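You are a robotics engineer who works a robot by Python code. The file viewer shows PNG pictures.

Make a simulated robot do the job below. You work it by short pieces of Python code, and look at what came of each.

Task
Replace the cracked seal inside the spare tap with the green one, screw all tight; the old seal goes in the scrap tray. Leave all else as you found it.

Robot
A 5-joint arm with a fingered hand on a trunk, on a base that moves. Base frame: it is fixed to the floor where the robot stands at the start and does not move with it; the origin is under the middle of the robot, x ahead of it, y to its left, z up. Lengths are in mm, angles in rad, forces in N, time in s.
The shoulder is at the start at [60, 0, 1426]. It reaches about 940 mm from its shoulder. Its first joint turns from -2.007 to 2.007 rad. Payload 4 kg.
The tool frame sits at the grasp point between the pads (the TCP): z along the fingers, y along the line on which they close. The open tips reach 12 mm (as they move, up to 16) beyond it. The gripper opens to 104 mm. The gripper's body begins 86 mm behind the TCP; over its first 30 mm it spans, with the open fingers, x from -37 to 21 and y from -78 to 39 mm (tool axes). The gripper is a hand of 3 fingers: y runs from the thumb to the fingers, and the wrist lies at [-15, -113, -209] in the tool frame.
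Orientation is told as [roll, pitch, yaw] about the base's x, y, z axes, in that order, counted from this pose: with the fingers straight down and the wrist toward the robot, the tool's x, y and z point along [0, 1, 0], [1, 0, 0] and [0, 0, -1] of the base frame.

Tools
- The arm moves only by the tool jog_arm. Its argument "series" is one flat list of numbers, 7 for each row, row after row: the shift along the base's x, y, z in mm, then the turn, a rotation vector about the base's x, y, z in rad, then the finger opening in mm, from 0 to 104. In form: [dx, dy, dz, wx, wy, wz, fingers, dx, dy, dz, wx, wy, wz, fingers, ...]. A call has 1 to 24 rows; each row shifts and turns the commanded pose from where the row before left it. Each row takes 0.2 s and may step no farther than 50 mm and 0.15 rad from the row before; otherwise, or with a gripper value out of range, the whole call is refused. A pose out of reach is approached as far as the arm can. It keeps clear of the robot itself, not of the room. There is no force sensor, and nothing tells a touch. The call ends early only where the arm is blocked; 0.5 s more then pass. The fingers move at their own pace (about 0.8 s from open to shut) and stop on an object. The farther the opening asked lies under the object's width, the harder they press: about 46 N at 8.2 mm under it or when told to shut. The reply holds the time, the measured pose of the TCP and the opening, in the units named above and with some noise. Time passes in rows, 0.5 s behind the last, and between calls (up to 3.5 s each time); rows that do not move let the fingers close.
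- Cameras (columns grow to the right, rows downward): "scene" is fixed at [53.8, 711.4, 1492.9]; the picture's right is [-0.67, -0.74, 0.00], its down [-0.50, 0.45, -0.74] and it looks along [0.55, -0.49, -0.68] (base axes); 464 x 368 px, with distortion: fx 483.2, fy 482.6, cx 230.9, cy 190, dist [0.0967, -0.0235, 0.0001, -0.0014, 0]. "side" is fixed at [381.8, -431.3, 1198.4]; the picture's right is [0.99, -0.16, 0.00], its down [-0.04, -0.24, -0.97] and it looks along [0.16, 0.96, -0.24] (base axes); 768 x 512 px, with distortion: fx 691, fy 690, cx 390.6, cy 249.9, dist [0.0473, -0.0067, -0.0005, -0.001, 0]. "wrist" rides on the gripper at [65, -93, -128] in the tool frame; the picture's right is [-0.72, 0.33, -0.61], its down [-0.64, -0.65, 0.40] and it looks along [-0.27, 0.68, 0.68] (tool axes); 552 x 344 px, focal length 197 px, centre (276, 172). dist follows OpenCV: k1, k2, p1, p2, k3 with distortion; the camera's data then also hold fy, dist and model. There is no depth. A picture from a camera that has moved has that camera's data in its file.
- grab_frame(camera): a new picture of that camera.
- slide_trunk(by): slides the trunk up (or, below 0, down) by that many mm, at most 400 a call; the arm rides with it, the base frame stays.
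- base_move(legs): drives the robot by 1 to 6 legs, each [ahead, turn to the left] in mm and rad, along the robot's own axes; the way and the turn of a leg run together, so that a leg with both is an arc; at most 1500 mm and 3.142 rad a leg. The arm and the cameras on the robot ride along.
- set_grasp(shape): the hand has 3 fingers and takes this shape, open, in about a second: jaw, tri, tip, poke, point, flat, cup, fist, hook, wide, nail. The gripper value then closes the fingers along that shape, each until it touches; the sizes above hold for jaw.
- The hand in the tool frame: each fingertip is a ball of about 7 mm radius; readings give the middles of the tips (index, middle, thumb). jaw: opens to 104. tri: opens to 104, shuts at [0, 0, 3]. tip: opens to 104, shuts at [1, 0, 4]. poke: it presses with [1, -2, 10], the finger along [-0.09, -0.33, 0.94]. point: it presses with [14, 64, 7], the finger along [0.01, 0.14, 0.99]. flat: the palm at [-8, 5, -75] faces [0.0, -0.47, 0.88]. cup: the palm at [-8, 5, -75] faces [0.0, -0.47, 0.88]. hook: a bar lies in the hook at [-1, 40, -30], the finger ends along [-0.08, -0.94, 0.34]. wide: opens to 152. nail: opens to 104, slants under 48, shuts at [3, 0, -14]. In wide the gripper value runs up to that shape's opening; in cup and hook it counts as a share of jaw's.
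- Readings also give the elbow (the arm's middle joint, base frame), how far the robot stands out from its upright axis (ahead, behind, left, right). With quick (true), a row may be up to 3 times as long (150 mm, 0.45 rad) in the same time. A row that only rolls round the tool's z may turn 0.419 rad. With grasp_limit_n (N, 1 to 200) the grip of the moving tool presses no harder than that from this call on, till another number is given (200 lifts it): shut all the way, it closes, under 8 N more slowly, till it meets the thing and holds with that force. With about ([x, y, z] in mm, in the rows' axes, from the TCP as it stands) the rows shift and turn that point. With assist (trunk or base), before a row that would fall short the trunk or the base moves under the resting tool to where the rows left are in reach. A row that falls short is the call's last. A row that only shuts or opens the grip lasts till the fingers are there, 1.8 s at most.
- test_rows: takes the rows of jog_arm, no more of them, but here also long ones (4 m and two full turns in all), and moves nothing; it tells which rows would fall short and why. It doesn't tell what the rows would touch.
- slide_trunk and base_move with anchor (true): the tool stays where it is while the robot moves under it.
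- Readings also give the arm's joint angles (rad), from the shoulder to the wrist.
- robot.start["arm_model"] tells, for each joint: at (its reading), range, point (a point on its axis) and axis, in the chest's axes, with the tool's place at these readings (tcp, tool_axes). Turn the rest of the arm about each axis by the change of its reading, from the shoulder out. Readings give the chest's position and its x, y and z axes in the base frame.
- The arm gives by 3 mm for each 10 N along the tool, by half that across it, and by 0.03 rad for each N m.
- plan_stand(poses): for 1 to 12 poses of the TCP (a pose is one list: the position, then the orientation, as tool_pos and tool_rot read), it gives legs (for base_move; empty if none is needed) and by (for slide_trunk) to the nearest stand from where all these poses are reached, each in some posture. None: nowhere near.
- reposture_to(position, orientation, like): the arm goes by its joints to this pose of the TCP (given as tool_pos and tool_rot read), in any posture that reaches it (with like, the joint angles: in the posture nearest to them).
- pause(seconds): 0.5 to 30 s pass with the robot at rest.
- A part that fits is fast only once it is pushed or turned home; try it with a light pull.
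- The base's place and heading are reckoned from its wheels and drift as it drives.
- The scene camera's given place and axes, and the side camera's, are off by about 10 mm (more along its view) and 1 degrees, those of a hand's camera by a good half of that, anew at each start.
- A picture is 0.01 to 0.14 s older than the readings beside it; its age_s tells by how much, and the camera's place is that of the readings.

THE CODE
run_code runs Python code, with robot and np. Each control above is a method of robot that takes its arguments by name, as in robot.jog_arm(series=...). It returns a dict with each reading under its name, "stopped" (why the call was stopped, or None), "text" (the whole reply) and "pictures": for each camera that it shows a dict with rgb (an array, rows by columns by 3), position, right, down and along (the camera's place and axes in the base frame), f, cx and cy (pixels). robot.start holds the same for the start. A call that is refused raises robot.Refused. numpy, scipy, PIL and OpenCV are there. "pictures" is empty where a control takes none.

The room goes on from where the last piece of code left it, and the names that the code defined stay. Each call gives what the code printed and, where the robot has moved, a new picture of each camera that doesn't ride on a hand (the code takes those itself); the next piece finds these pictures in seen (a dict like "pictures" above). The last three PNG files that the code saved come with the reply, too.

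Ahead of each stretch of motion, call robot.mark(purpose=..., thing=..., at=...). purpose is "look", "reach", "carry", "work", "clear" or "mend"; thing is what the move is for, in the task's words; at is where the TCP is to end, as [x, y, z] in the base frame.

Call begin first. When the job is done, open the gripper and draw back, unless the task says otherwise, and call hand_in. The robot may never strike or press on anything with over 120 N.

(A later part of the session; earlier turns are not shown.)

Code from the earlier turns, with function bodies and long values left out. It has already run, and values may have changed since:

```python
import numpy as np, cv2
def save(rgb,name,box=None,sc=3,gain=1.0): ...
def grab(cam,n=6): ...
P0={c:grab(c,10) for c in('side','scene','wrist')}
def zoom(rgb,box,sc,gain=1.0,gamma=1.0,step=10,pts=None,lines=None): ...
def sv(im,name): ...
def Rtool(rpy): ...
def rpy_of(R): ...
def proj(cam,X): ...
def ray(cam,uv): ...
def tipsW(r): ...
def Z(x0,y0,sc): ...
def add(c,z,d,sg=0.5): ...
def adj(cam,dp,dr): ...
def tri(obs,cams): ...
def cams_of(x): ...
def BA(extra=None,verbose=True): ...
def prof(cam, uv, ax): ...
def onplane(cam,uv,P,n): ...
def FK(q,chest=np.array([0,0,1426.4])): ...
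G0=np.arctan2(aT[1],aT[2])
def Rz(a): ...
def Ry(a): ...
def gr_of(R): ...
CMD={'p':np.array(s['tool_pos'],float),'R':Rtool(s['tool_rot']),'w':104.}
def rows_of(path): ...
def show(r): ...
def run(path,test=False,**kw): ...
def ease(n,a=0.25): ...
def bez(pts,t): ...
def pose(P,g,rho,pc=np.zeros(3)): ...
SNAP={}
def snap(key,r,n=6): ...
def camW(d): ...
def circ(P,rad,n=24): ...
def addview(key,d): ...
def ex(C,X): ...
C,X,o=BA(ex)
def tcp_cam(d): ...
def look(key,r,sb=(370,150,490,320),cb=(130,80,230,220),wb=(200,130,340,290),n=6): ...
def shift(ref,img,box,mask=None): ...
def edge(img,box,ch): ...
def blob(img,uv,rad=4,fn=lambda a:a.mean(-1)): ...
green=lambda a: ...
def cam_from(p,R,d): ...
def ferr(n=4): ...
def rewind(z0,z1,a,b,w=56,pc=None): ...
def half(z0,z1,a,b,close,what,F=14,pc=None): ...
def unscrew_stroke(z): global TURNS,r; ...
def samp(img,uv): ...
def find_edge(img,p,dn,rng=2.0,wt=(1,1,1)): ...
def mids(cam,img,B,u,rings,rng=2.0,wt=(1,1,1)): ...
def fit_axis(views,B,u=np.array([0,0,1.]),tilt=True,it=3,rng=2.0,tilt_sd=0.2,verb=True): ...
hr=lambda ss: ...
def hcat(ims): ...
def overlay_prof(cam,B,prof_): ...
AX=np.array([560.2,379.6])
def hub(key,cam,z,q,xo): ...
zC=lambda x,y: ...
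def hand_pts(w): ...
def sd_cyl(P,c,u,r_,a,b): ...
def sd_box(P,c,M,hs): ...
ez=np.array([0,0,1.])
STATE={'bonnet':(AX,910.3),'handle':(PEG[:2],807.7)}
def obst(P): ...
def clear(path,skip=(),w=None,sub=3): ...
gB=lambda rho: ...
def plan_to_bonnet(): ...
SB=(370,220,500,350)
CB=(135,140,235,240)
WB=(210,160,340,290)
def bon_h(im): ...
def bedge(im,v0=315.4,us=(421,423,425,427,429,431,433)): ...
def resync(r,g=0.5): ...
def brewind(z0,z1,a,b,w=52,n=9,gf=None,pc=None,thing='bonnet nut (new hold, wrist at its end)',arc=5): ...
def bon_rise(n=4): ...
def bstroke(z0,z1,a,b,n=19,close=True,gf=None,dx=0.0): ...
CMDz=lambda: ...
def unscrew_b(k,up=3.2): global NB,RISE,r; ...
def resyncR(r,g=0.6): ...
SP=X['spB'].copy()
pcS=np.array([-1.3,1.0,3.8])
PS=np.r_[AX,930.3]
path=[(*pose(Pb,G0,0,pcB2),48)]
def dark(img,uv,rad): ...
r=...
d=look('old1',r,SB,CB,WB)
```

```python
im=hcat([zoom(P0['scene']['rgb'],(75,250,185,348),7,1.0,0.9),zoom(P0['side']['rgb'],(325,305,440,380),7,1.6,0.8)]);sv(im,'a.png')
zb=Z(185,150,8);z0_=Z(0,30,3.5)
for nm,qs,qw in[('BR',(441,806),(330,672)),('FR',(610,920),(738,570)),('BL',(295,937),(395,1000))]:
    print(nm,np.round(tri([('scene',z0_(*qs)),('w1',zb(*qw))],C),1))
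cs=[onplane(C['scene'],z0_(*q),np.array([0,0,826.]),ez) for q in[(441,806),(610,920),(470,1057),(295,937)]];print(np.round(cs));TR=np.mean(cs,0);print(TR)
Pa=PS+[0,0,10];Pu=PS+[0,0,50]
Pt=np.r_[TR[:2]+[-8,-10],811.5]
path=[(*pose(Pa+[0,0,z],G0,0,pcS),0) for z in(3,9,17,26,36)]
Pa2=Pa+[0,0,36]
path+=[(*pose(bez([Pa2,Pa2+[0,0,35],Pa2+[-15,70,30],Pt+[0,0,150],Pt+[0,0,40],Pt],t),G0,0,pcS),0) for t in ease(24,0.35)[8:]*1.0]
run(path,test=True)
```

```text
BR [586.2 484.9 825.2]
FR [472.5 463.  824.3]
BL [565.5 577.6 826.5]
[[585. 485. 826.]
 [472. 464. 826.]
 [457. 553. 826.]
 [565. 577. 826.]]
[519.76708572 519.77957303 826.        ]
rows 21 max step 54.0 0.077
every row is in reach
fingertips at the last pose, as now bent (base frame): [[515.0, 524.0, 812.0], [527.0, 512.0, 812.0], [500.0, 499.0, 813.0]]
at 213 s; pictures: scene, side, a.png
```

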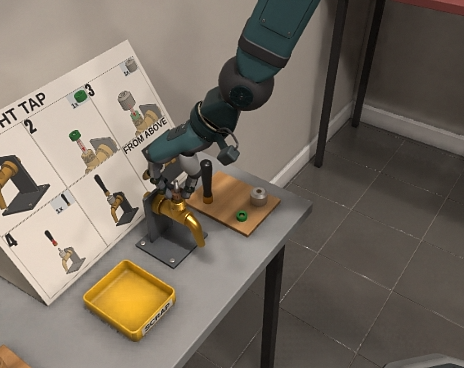

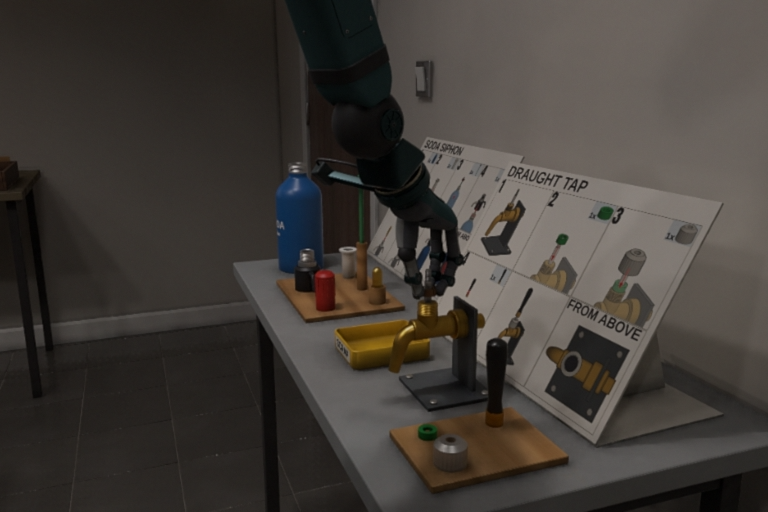

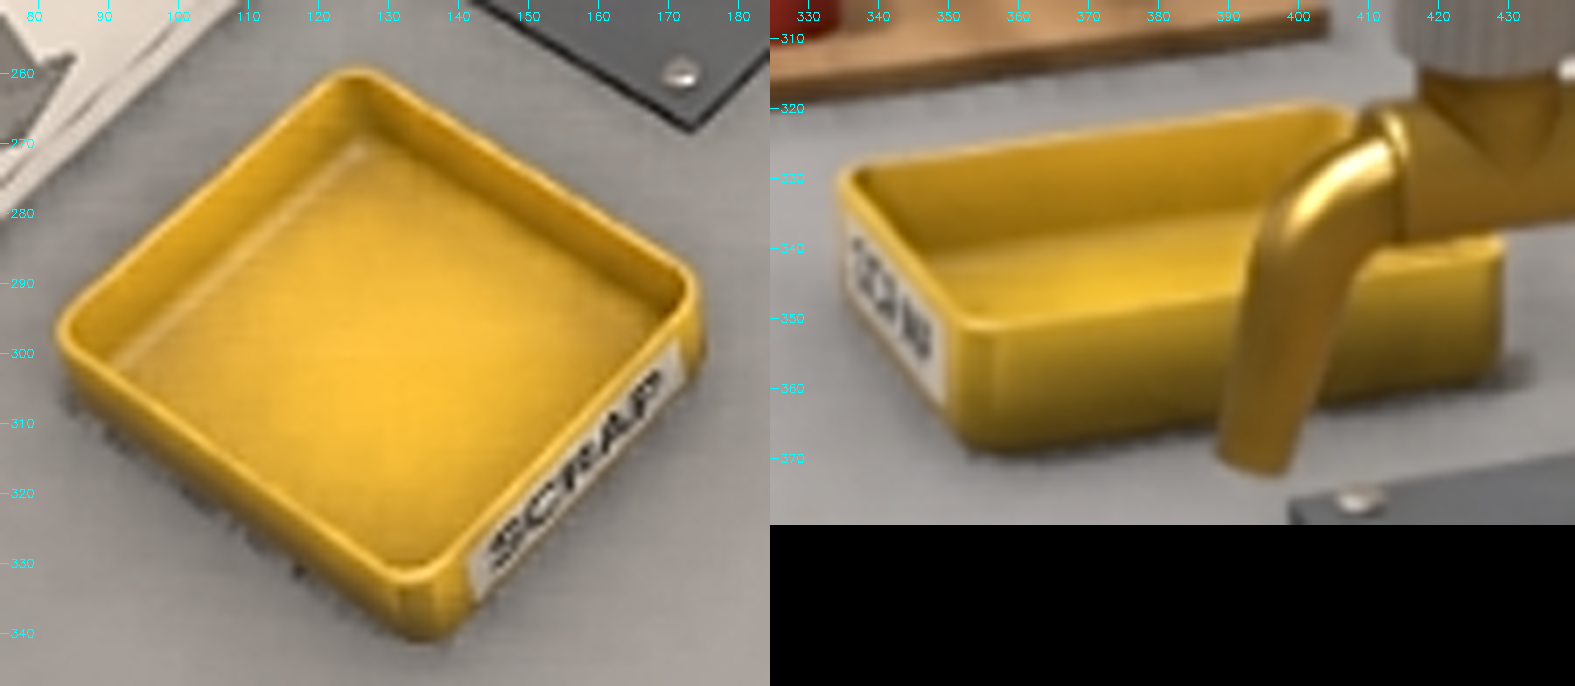

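```python
def curve(segs,v0=3,v1=3,vmax=38,acc=8,slow=None):
    "segs: list of Bezier control lists; returns points spaced by a smooth speed profile (mm a row) and their share of the way"
    D=np.vstack([[bez(c,t) for t in np.linspace(0,1,200)] for c in segs]);S=np.r_[0,np.cumsum(np.linalg.norm(np.diff(D,axis=0),axis=1))];L=S[-1]
    v=np.minimum(vmax,np.minimum(np.sqrt(v0**2+2*acc*S),np.sqrt(v1**2+2*acc*(L-S))))
    if slow is not None:
        cap=np.array([slow(p) for p in D]);v=np.minimum(v,cap)
        for i in range(1,len(v)): v[i]=min(v[i],np.sqrt(v[i-1]**2+2*acc*(S[i]-S[i-1])))
        for i in range(len(v)-2,-1,-1): v[i]=min(v[i],np.sqrt(v[i+1]**2+2*acc*(S[i+1]-S[i])))
    T=np.r_[0,np.cumsum(np.diff(S)/v[1:])];n=int(np.ceil(T[-1]));ss=np.interp(np.arange(1,n+1)/n*T[-1],T,S)
    return [(np.array([np.interp(a,S,D[:,k]) for k in range(3)]),a/L) for a in ss]
Pt=np.array([510,508,812.5]);Pa2=Pa+[0,0,38]
cv=curve([[Pa,Pa2],[Pa2,Pa2+[0,0,25],Pa2+[-20,70,30],Pt+[0,0,150],Pt+[0,0,60],Pt]],slow=lambda p:9 if np.linalg.norm(p[:2]-AX)<1 else 99,acc=7)
path=[(*pose(P,G0,0,pcS),0) for P,f in cv]
STATE['neck']=924
clear(path,w=16)
robot.mark(purpose='carry',thing='cracked seal (to the scrap tray)',at=[float(v) for v in path[-1][0]])
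r=run(path)
d=look('old2',r,(330,270,450,380),(75,230,185,345),WB)
```

```text
{'stem': (4.4, 'thb', 1), 'pipe': (37.1, 'mid', 0), 'neck': (15.5, 'thb', 0), 'flange': (34.3, 'mid', 0), 'upright': (38.8, 'mid', 0), 'sign': (97.7, 'mid', 16), 'board': (-2.6, 'mid', 16), 'handle': (103.6, 'mid', 0), 'bonnet': (186.6, 'thb', 0)}
rows 17 max step 35.8 0.039
t 216.7 stop None pos [509.  508.4 816.5] dpos [0.6 0.3 0.2] drot [ 0.0014  0.0001 -0.0009] w 13.5
   tips [[5.7, 13.1, 4.9], [-10.2, 14.0, 3.4], [0.8, -15.2, 2.8]] q [-0.826, 1.941, 0.0, 0.487, 0.0, 0.066, 0.002] chest [0.4, 0.5, 1425.1]
tipsW [[513.7, 521.9, 811.6], [526.0, 511.8, 813.1], [498.1, 497.8, 813.7]] cam [  65.5  -93.3 -126.7]
at 217 s; pictures: scene, side, a.png, b.png
```

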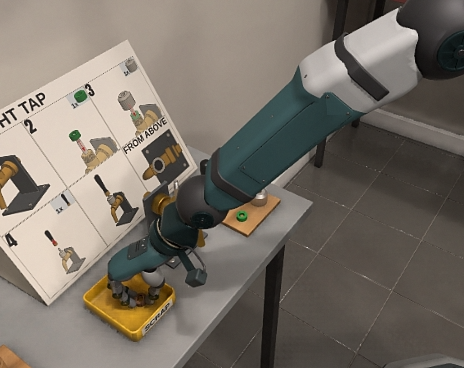

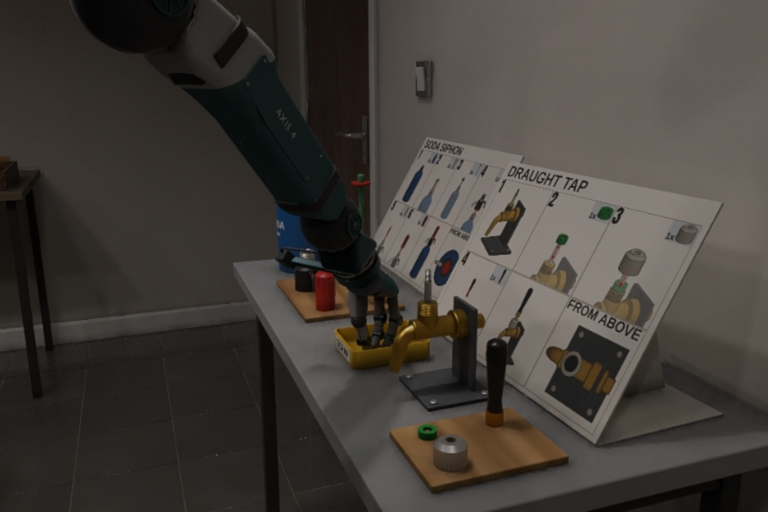

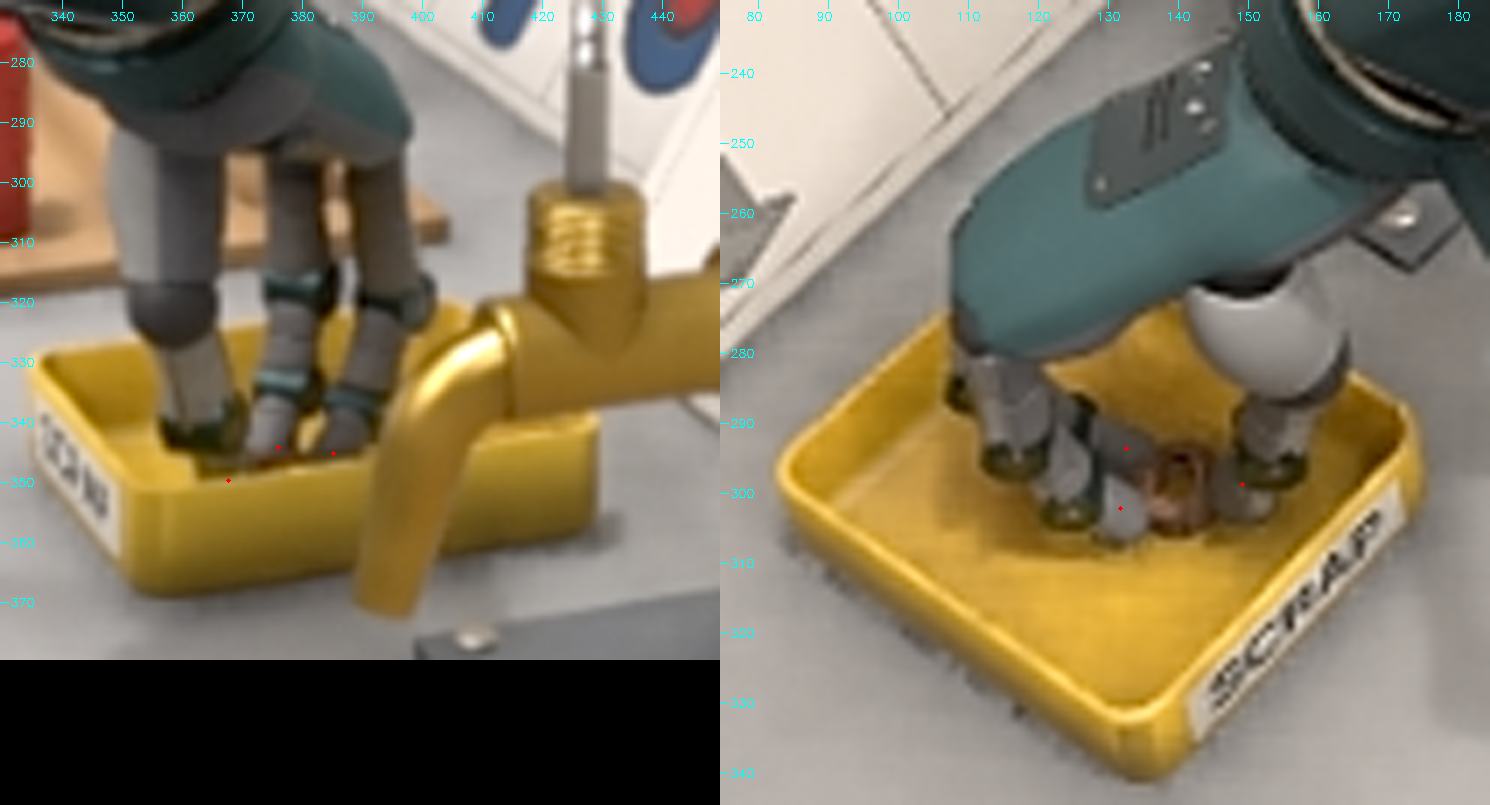

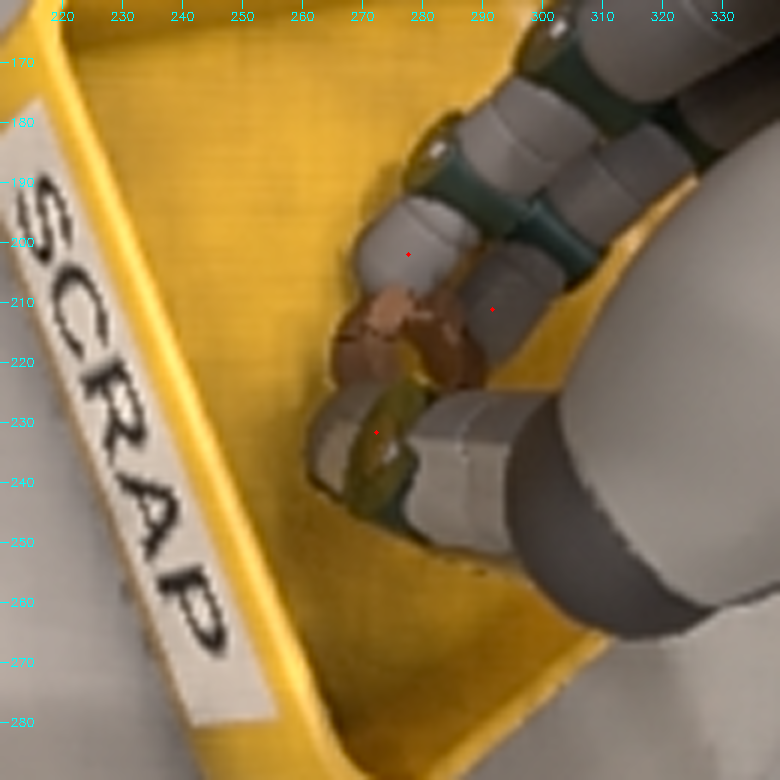

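```python
GS=X['seal'].copy()
gB_,_,Mg=fit_axis([(C['side'],P0['side']['rgb'],[(a,10.6) for a in(1,3,5,7)]),(C['scene'],P0['scene']['rgb'],[(a,10.6) for a in(1,3,5,7)])],np.r_[GS[:2],807.7],tilt=False,rng=1.5)
prof_=[(807.7,10.7),(816.2,10.7),(816.2,4.8)]
dd=SNAP['bon9'];cb=cam_from(np.array(dd['r']['tool_pos']),Rtool(dd['r']['tool_rot']),dd)
sv(hcat([zoom(P0['side']['rgb'],(412,418,444,446),18,1.8,0.75,lines=overlay_prof(C['side'],gB_,prof_)),zoom(P0['scene']['rgb'],(232,206,252,226),24,1.1,0.8,lines=overlay_prof(C['scene'],gB_,prof_)),zoom(dd['wrist']['rgb'],(204,152,244,192),13,1.1,0.8,lines=overlay_prof(cb,gB_,prof_))]),'a.png')
```

```text
base [534.15 253.08 807.7 ] tilt deg [0. 0.] rms 0.26
at 217 s; pictures: a.png
```

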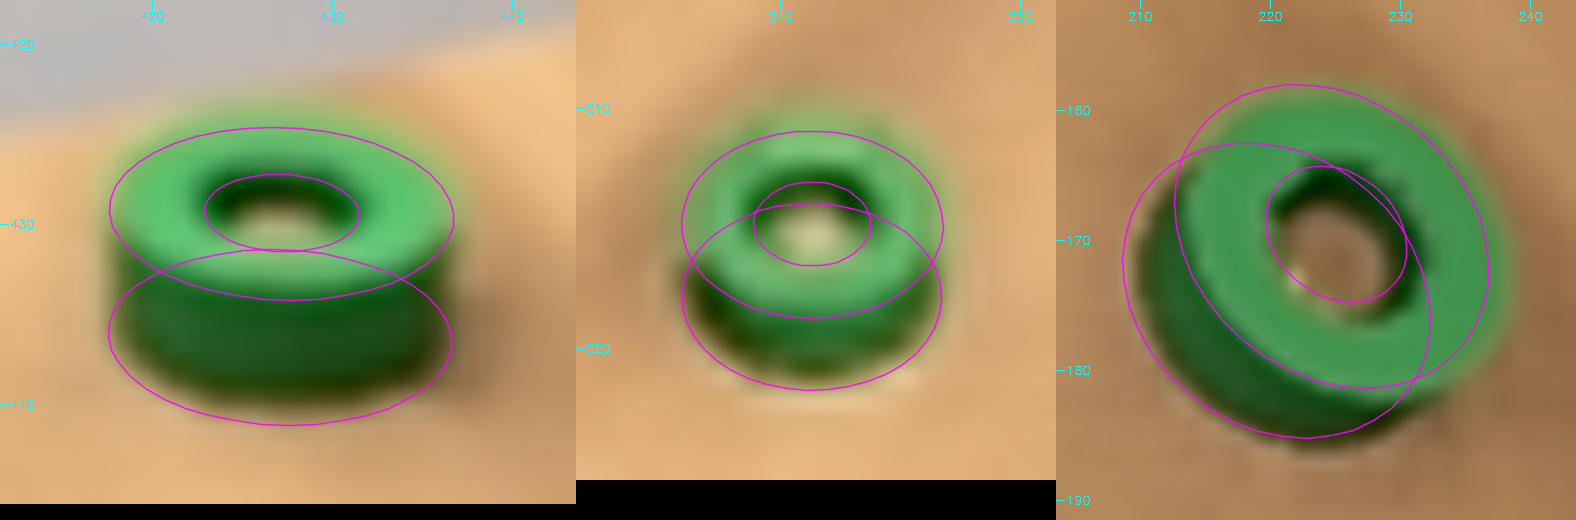

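```python
Pt2=Pt+[0,0,-2];PG=np.r_[gB_[:2],816.6]
robot.mark(purpose='clear',thing='cracked seal',at=[float(v) for v in pose(Pt2,G0,0,pcS)[0]])
cv=curve([[Pt2,Pt2+[0,0,90],np.array([470,470,990.]),np.array([470,290,990.]),PG+[0,0,100],PG+[0,0,50],PG]],acc=8,v1=2)
path=[(*pose(Pt2,G0,0,pcS),0),(*pose(Pt2,G0,0,pcS),31)]+[(*pose(P,G0,0,pcS),31+5*f) for P,f in cv]
clear(path[1:]);print(np.round([p[0] for p in path]).tolist())
```

```text
{'stem': (14.9, 'mid', 8), 'pipe': (43.2, 'mid', 9), 'neck': (31.9, 'mid', 9), 'flange': (74.4, 'mid', 9), 'upright': (81.2, 'mid', 7), 'sign': (91.7, 'mid', 0), 'board': (-4.6, 'mid', 0), 'handle': (13.3, 'mid', 16), 'bonnet': (35.4, 'thb', 15)}
[[508.0, 508.0, 814.0], [508.0, 508.0, 814.0], [508.0, 508.0, 824.0], [507.0, 507.0, 841.0], [504.0, 501.0, 865.0], [499.0, 489.0, 894.0], [493.0, 465.0, 922.0], [489.0, 434.0, 942.0], [489.0, 398.0, 952.0], [492.0, 362.0, 954.0], [499.0, 326.0, 946.0], [509.0, 294.0, 929.0], [520.0, 271.0, 903.0], [528.0, 258.0, 874.0], [532.0, 255.0, 850.0], [533.0, 254.0, 833.0], [533.0, 254.0, 823.0], [533.0, 254.0, 820.0]]
at 217 s; pictures: none, as the robot has not moved
```

```python
cv=curve([[Pt2,Pt2+[0,0,90],np.array([450,470,980.]),np.array([450,290,980.]),PG+[-3,0,100],PG+[0,0,50],PG]],acc=8,v1=2)
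path=[(*pose(Pt2,G0,0,pcS),0),(*pose(Pt2,G0,0,pcS),31)]+[(*pose(P,G0,0,pcS),31+4*f) for P,f in cv]
clear(path[1:])
r=run(path[:2])
robot.mark(purpose='reach',thing='green seal',at=[float(v) for v in path[-1][0]])
r=run(path[2:])
d=look('new0',r,(385,375,485,470),(205,170,285,245),WB,n=10)
```

```text
{'stem': (22.1, 'mid', 9), 'pipe': (42.5, 'idx', 9), 'neck': (34.6, 'mid', 9), 'flange': (80.7, 'mid', 9), 'upright': (85.7, 'mid', 11), 'sign': (91.7, 'mid', 0), 'board': (-4.6, 'mid', 0), 'handle': (13.5, 'mid', 16), 'bonnet': (35.3, 'thb', 15)}
rows 2 max step 2.0 0.0
t 218.2 stop None pos [509.  508.4 816.1] dpos [0.6 0.3 1.8] drot [ 0.0014  0.0001 -0.0009] w 34.2
   tips [[4.3, 23.5, 3.9], [-9.9, 23.0, 3.3], [-0.2, -25.3, 3.4]] q [-0.826, 1.95, 0.0, 0.468, 0.0, 0.077, 0.002] chest [-0.1, 0.0, 1425.2]
rows 16 max step 36.9 0.061
t 221.7 stop None pos [531.7 254.4 821.5] dpos [-1.   0.6  1.1] drot [ 0.     -0.     -0.0019] w 32.9
   tips [[5.6, 23.8, 4.1], [-11.0, 24.0, 3.3], [-0.2, -25.3, 3.4]] q [-0.464, 1.604, 0.0, 1.401, 0.0, -0.508, 0.0] chest [0.1, 0.5, 1425.2]
tipsW [[550.5, 270.0, 817.4], [558.1, 255.3, 818.2], [509.2, 242.9, 818.1]] cam [  63.   -92.6 -127.7]
at 222 s; pictures: scene, side, a.png, b.png
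```

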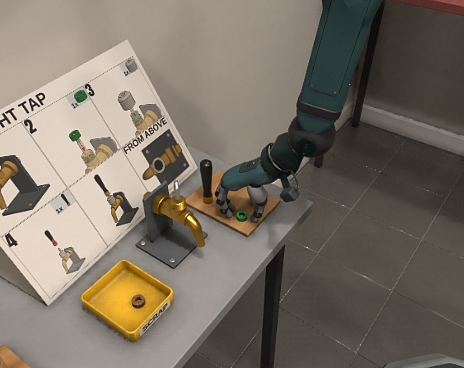

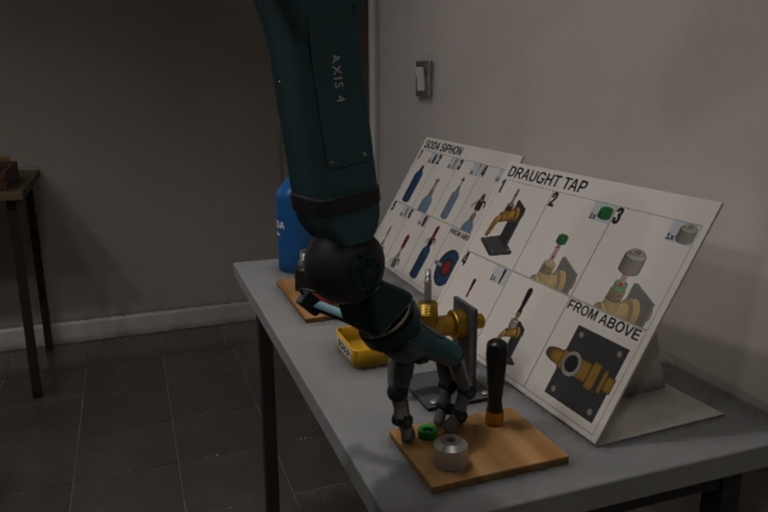

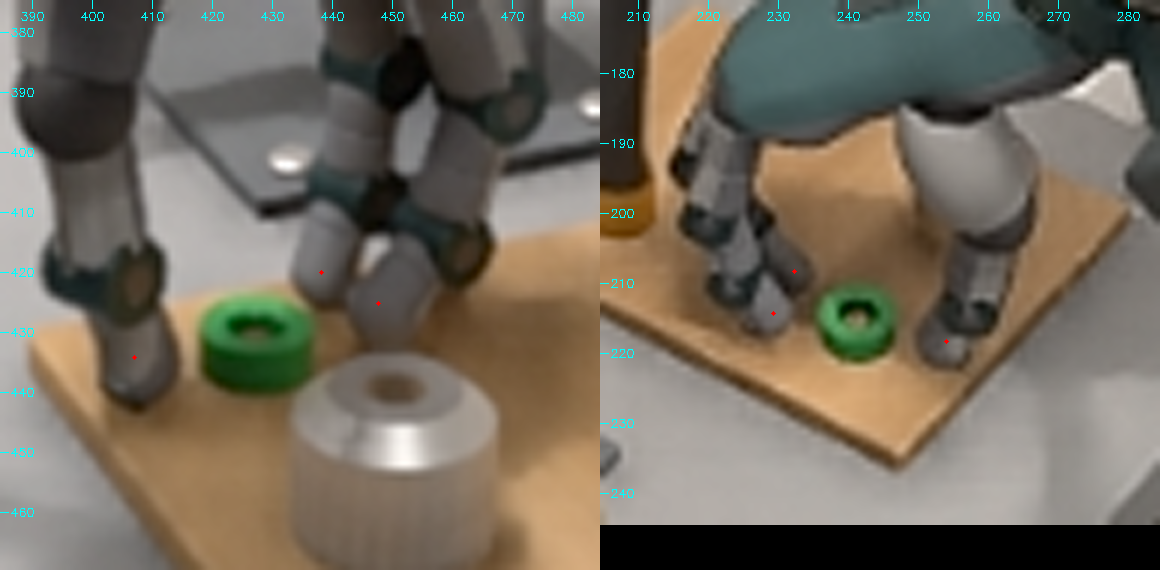

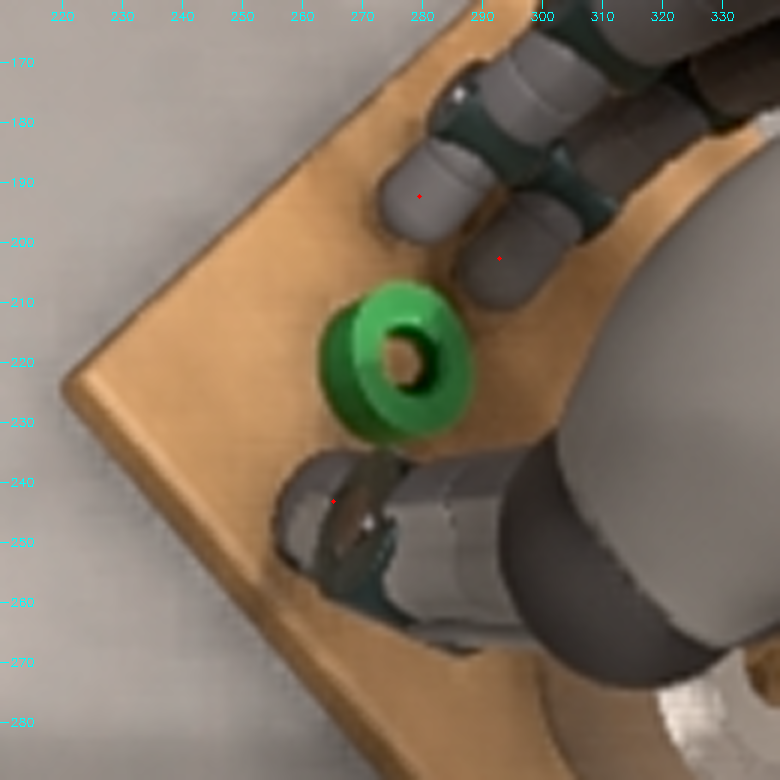

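```python
print('tray shift px',shift(P0['scene']['rgb'],d['scene']['rgb'],(80,285,110,320)),shift(P0['scene']['rgb'],d['scene']['rgb'],(112,255,160,282)))
resync(r,0.6)
PG2=PG+[0,0,-1.3]
robot.mark(purpose='carry',thing='green seal (to the stem of the tap)',at=[float(v) for v in pose(np.r_[AX,932],G0,0,pcS)[0]])
r=run([(*pose(PG2,G0,0,pcS),30),(*pose(PG2,G0,0,pcS),0)]+[(*pose(PG2+[0,0,z],G0,0,pcS),0) for z in(2,6,12,17,20)],grasp_limit_n=13)
d=look('new1',r,(385,365,485,460),(205,165,285,240),WB,n=10)
```

```text
tray shift px (array([-2.17,  0.19,  1.  ]), 3.8) (array([-1.81,  0.08,  1.  ]), 6.6)
rows 7 max step 6.0 0.0
t 223.6 stop None pos [533.9 252.5 838.9] dpos [ 1.2 -1.3 -0.2] drot [-0.0009 -0.0004 -0.0019] w 20.6
   tips [[6.1, 14.7, 3.2], [-10.8, 15.6, 3.6], [1.5, -14.7, 0.4]] q [-0.463, 1.552, 0.0, 1.459, 0.0, -0.513, -0.002] chest [0.4, 0.4, 1425.1]
tipsW [[544.3, 264.5, 835.7], [552.7, 249.8, 835.3], [520.1, 247.3, 838.5]] cam [  64.   -92.4 -128.7]
at 224 s; pictures: scene, side, a.png, b.png
```

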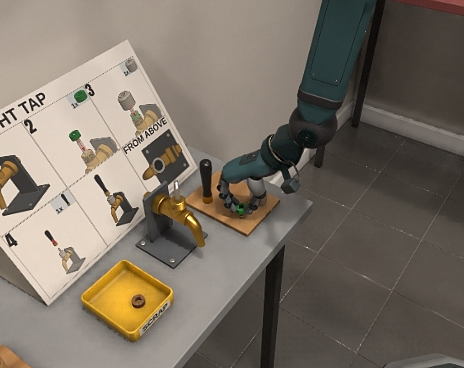

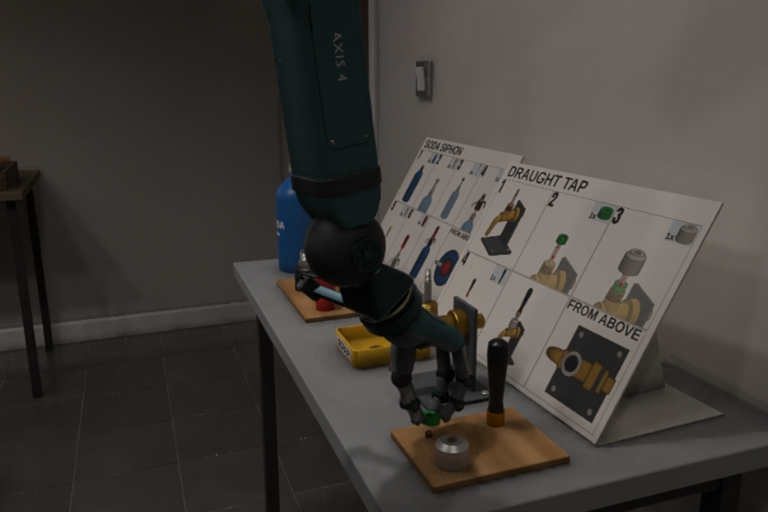

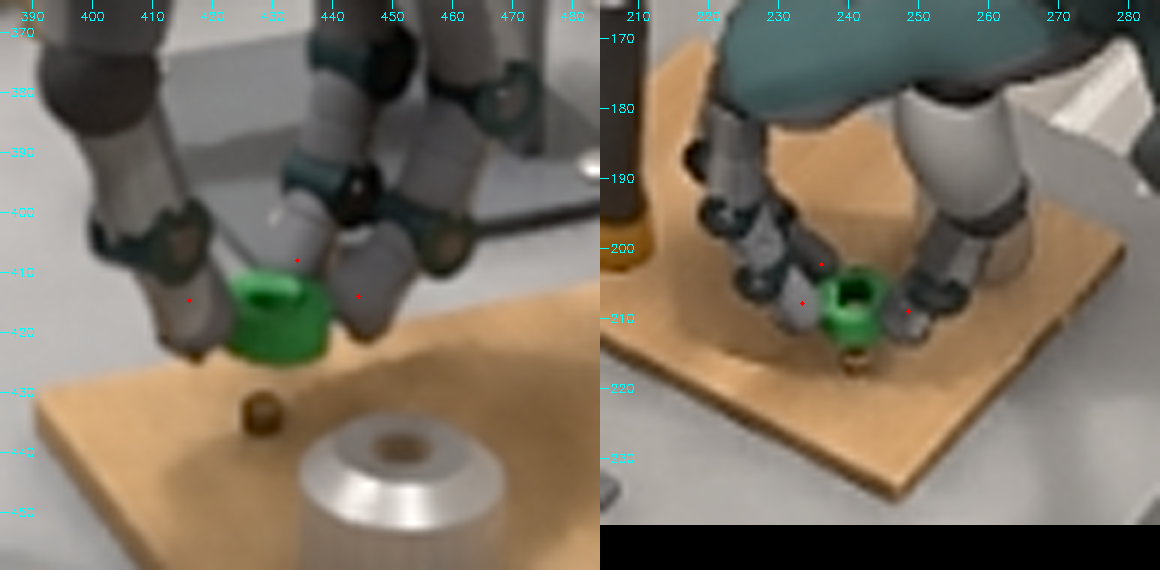

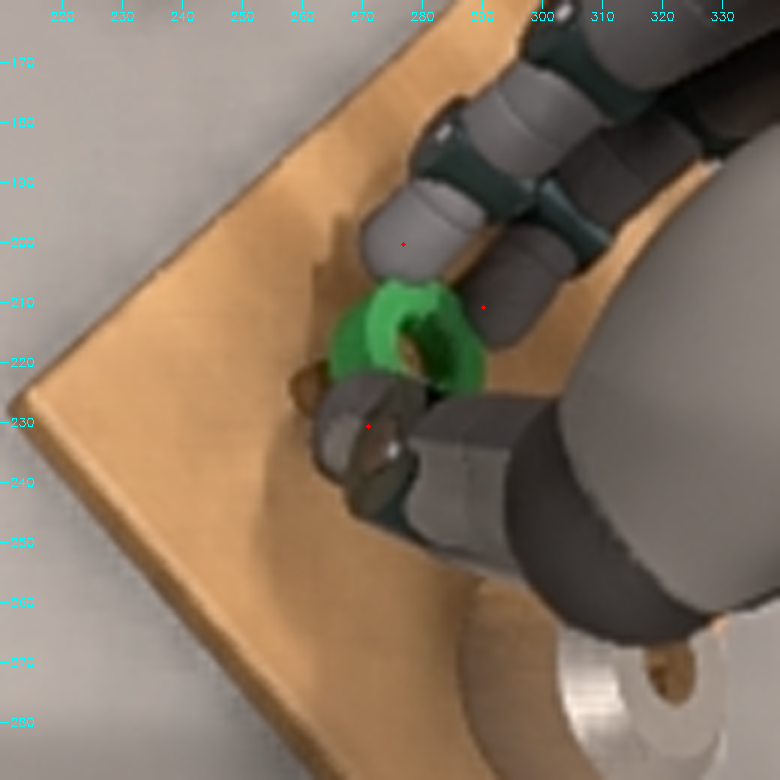

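```python
Pa=PG2+[0,0,20];Pb=np.r_[AX,980.]
cv=curve([[Pa,Pa+[-5,0,90],Pb+[-35,-100,45],Pb+[0,-20,30],Pb]],acc=7,v0=5,v1=3)
path=[(*pose(P,G0,0,pcS),0) for P,f in cv]
clear(path,w=17);print(np.round([P for P,f in cv]).tolist())
r=run(path)
d=look('new2',r,(390,220,470,310),(145,145,210,215),(240,185,320,260),n=12)
```

```text
{'stem': (12.1, 'thb', 10), 'pipe': (70.6, 'mid', 10), 'neck': (48.8, 'mid', 10), 'flange': (66.2, 'mid', 10), 'upright': (65.9, 'mid', 10), 'sign': (139.5, 'mid', 0), 'board': (29.9, 'mid', 0), 'handle': (20.2, 'mid', 0), 'bonnet': (33.4, 'mid', 0)}
[[534.0, 253.0, 845.0], [533.0, 254.0, 862.0], [532.0, 256.0, 885.0], [531.0, 262.0, 915.0], [533.0, 275.0, 950.0], [537.0, 296.0, 980.0], [545.0, 324.0, 997.0], [553.0, 349.0, 998.0], [558.0, 366.0, 992.0], [560.0, 376.0, 984.0], [560.0, 380.0, 980.0]]
rows 11 max step 37.7 0.034
t 226.3 stop None pos [559.4 379.7 985.6] dpos [ 0.8 -0.4  1.8] drot [-0.0016 -0.0012 -0.0005] w 18.9
   tips [[5.2, 14.7, 3.5], [-11.4, 14.8, 3.0], [0.9, -14.0, 2.1]] q [-0.627, 1.241, 0.0, 1.475, 0.0, -0.222, -0.002] chest [0.2, 0.4, 1425.1]
tipsW [[568.3, 392.5, 982.1], [578.1, 379.1, 982.6], [547.5, 372.2, 983.5]] cam [  63.8  -92.8 -125.7]
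at 226 s; pictures: scene, side, a.png, b.png
```

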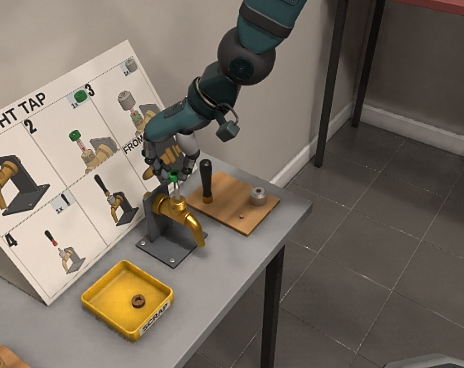

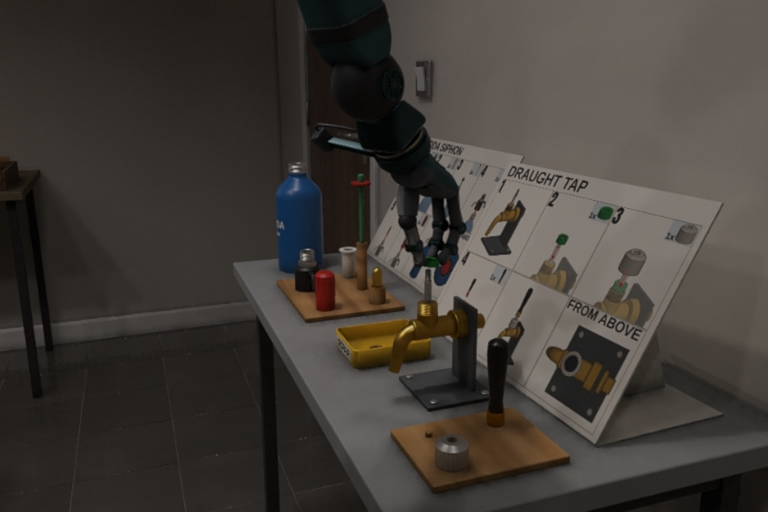

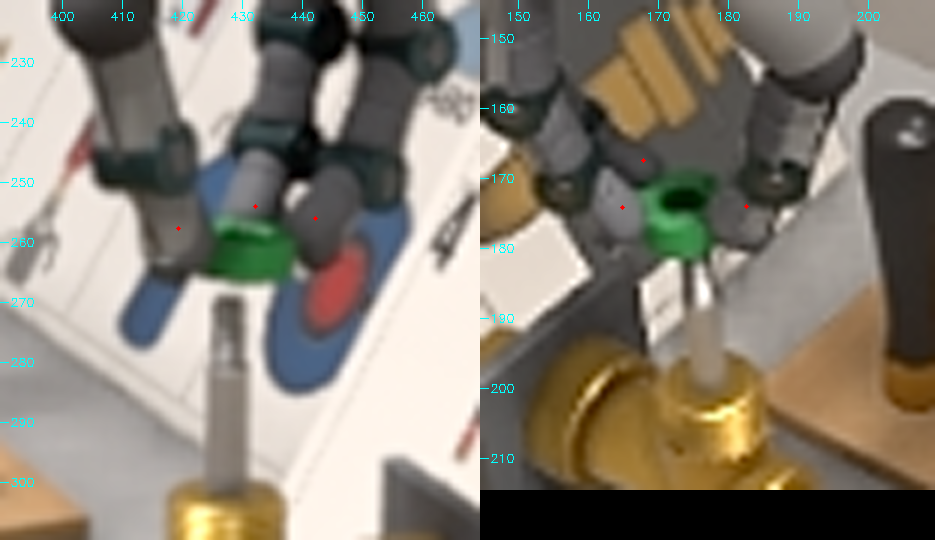

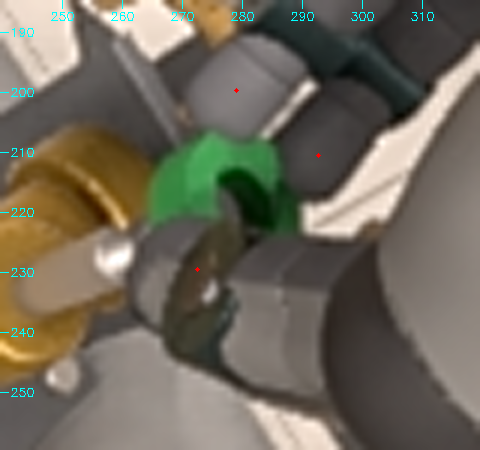

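```python
def ring_lines(cam,B,u,spec=((0,10.7),(8,10.7),(8,5.1))):
    u=np.array(u,float);u/=np.linalg.norm(u);a=np.cross(u,[0,1,0.]);a/=np.linalg.norm(a);b=np.cross(u,a);t=np.linspace(0,2*np.pi,41)[:,None]
    return [proj(cam,B+s_*u+r_*(np.cos(t)*a+np.sin(t)*b)) for s_,r_ in spec]
cw=cam_from(np.array(r['tool_pos']),Rtool(r['tool_rot']),d)
def show_ring(d,cw,B,u,name='a.png',sb=(412,246,448,282),cb=(160,162,188,190),wb=(254,198,298,242),spec=((0,10.7),(8,10.7),(8,5.1))):
    rowsI=[]
    for ov in(0,1):
        rowsI.append(hcat([zoom(d[c]['rgb'],bx,sc,g,0.75,lines=ring_lines(cam,B,u,spec) if ov else None) for c,cam,bx,sc,g in(('side',C['side'],sb,504//(sb[2]-sb[0]),1.8),('scene',C['scene'],cb,504//(cb[2]-cb[0]),1.1),('wrist',cw,wb,504//(wb[2]-wb[0]),1.2))]))
    sv(np.vstack(rowsI),name)
show_ring(d,cw,np.array([562.5,379.6,972.]),[0.1,0.05,1])
print('in-hand shift since lift',shift(SNAP['new1']['wrist']['rgb'],d['wrist']['rgb'],(266,208,288,221)))
```

```text
in-hand shift since lift (array([-0.31,  0.27,  0.94]), 10.3)
at 226 s; pictures: a.png
```

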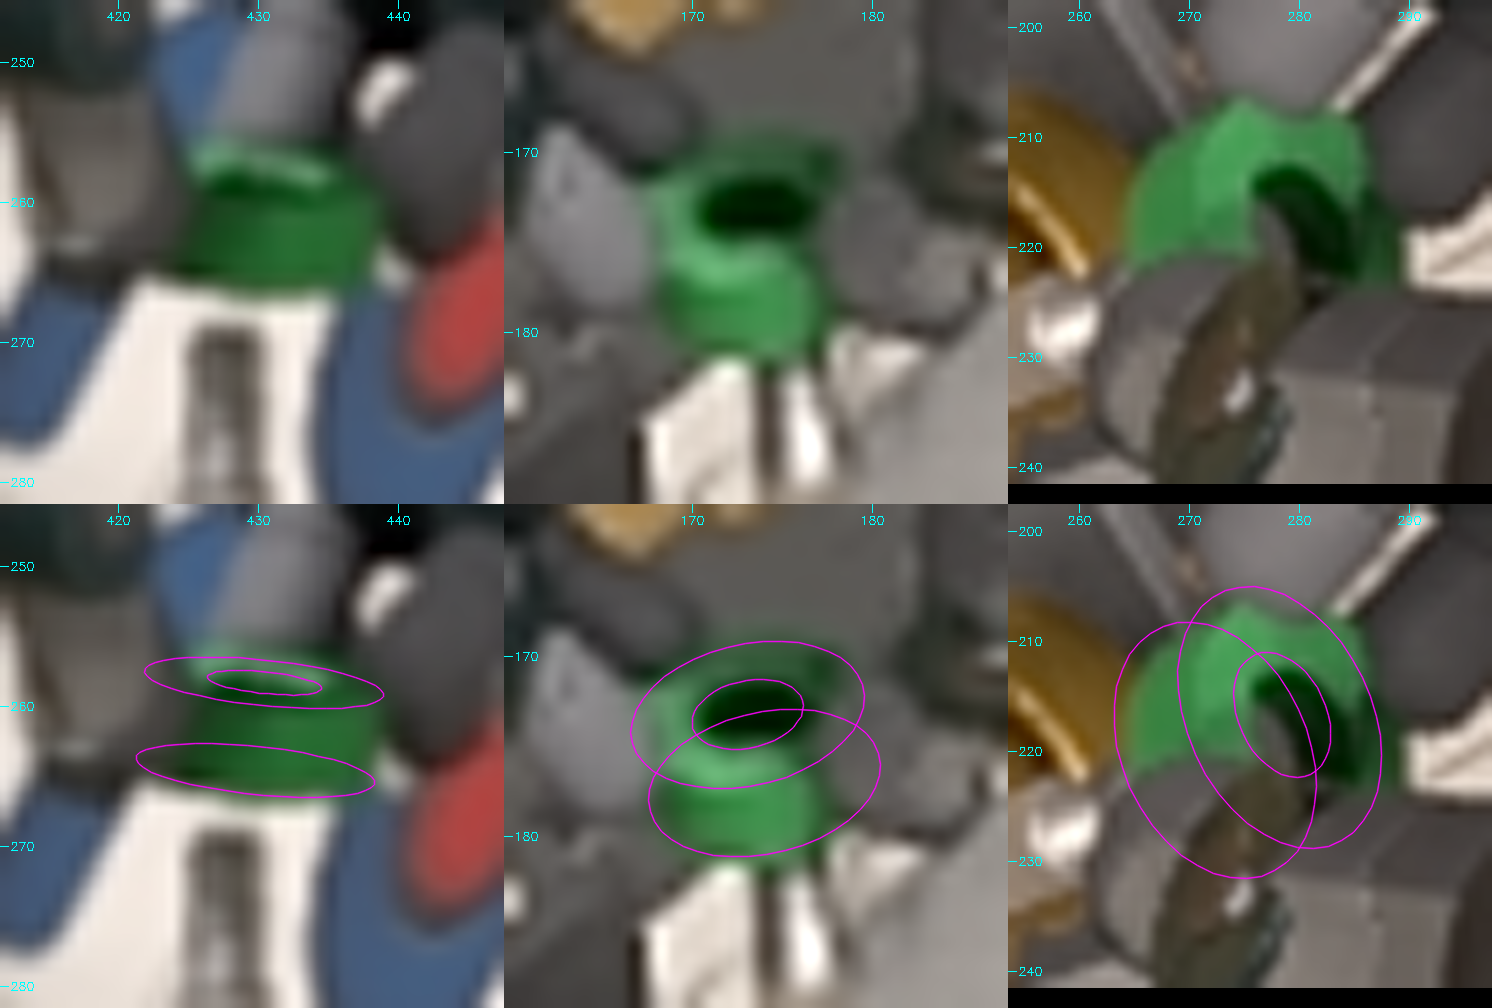

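```python
Bn=np.r_[AX+[2.4,-0.4],972.];pcN=CMD['R'].T@(Bn-CMD['p']);print(pcN)
gN=G0+0.08
path=[(*pose(Bn+(np.r_[AX,970.5]-Bn)*t,G0+0.08*t,0,pcN),0) for t in(0.5,1)]+[(*pose(np.r_[AX,z],gN,0,pcN),0) for z in(968.5,966,963,960,957,955)]
r=run(path)
d=look('new3',r,(390,230,470,320),(145,150,210,220),(240,185,320,260),n=12)
cw=cam_from(np.array(r['tool_pos']),Rtool(r['tool_rot']),d)
show_ring(d,cw,np.r_[AX,955.],[0.02,0,1],'c.png',sb=(410,258,446,294),cb=(161,171,189,199))
```

```text
[-3.03290734  2.70793213 11.8       ]
rows 8 max step 3.0 0.04
t 228.2 stop None pos [556.3 379.  965.8] dpos [ 0.8 -0.9 -0.7] drot [-0.0011  0.0066 -0.003 ] w 17.0
   tips [[5.5, 14.4, 3.1], [-11.4, 14.8, 3.0], [0.9, -14.0, 2.1]] q [-0.628, 1.286, 0.0, 1.497, 0.0, -0.361, 0.002] chest [0.4, 0.5, 1425.1]
tipsW [[564.9, 392.0, 963.8], [575.1, 378.6, 963.9], [544.6, 371.6, 962.7]] cam [  65.8  -92.8 -128. ]
at 228 s; pictures: scene, side, a.png, b.png, c.png
```

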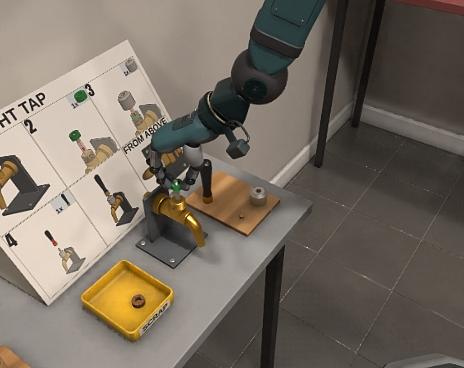

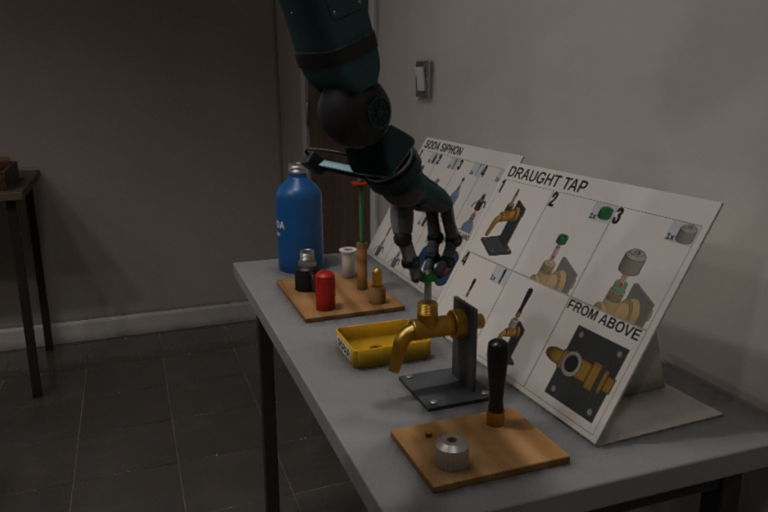

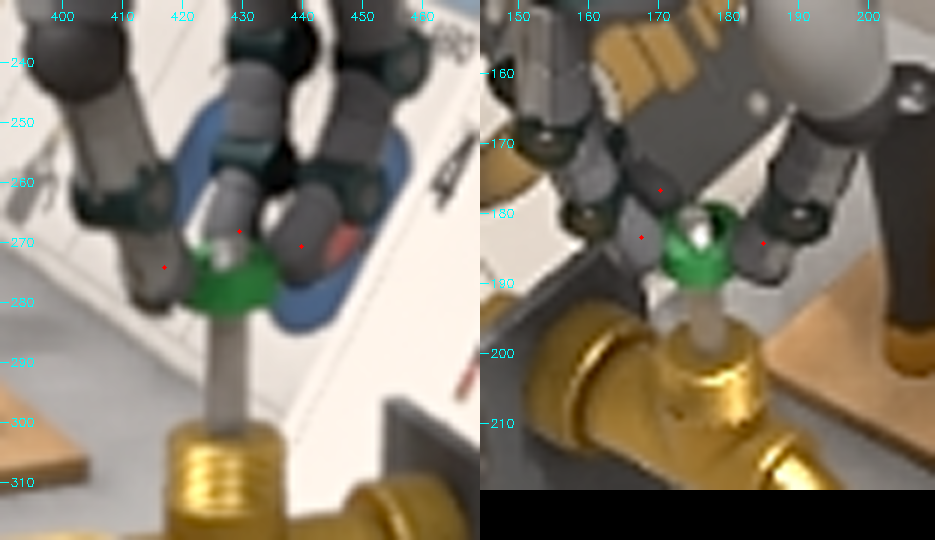

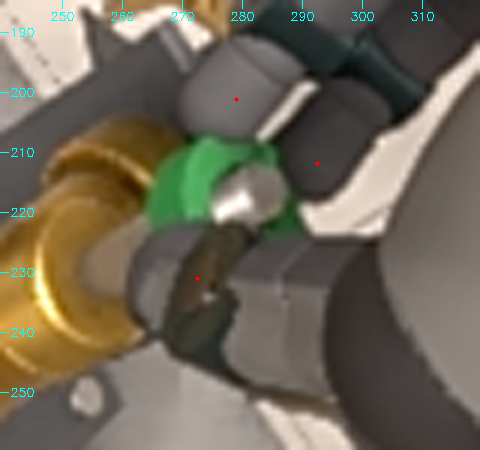

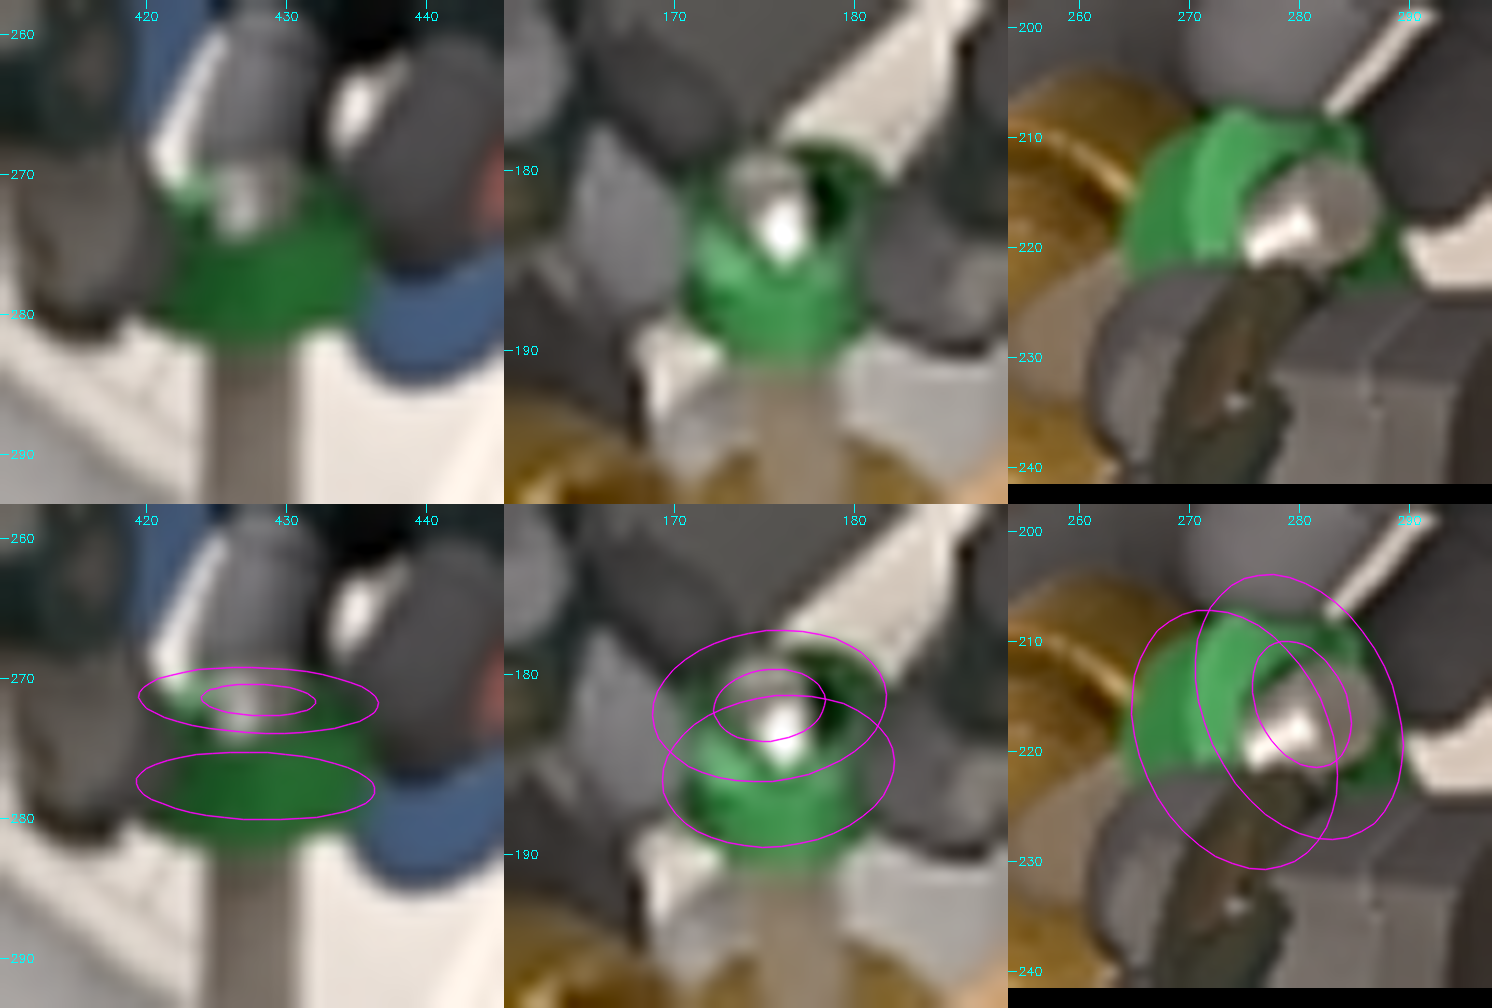

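```python
CMD['p']=CMD['p']+[-0.3,-0.5,-2.2]
r=run([(*pose(np.r_[AX,z],gN,0,pcN),0) for z in(952.3,950.8,949,946.5,943,939,935,932,930)])
d=look('new4',r,(390,240,470,330),(145,155,210,225),(240,185,320,260),n=12)
cw=cam_from(np.array(r['tool_pos']),Rtool(r['tool_rot']),d)
show_ring(d,cw,np.r_[AX,930.],[0.0,0,1],'c.png',sb=(410,276,446,312),cb=(162,181,190,209))
```

```text
rows 9 max step 4.0 0.0
t 230.3 stop None pos [555.2 381.  959.6] dpos [-0.3  1.1 18.1] drot [ 0.0032 -0.0027 -0.0052] w 15.3
   tips [[6.0, 11.0, 3.0], [-11.9, 12.9, 2.7], [1.9, -9.1, 0.9]] q [-0.63, 1.318, 0.0, 1.461, 0.0, -0.363, 0.003] chest [-4.2, -2.0, 1426.5]
tipsW [[560.8, 392.4, 957.5], [572.8, 379.0, 958.0], [546.8, 377.3, 957.9]] cam [  64.   -91.7 -127.6]
at 230 s; pictures: scene, side, a.png, b.png, c.png
```

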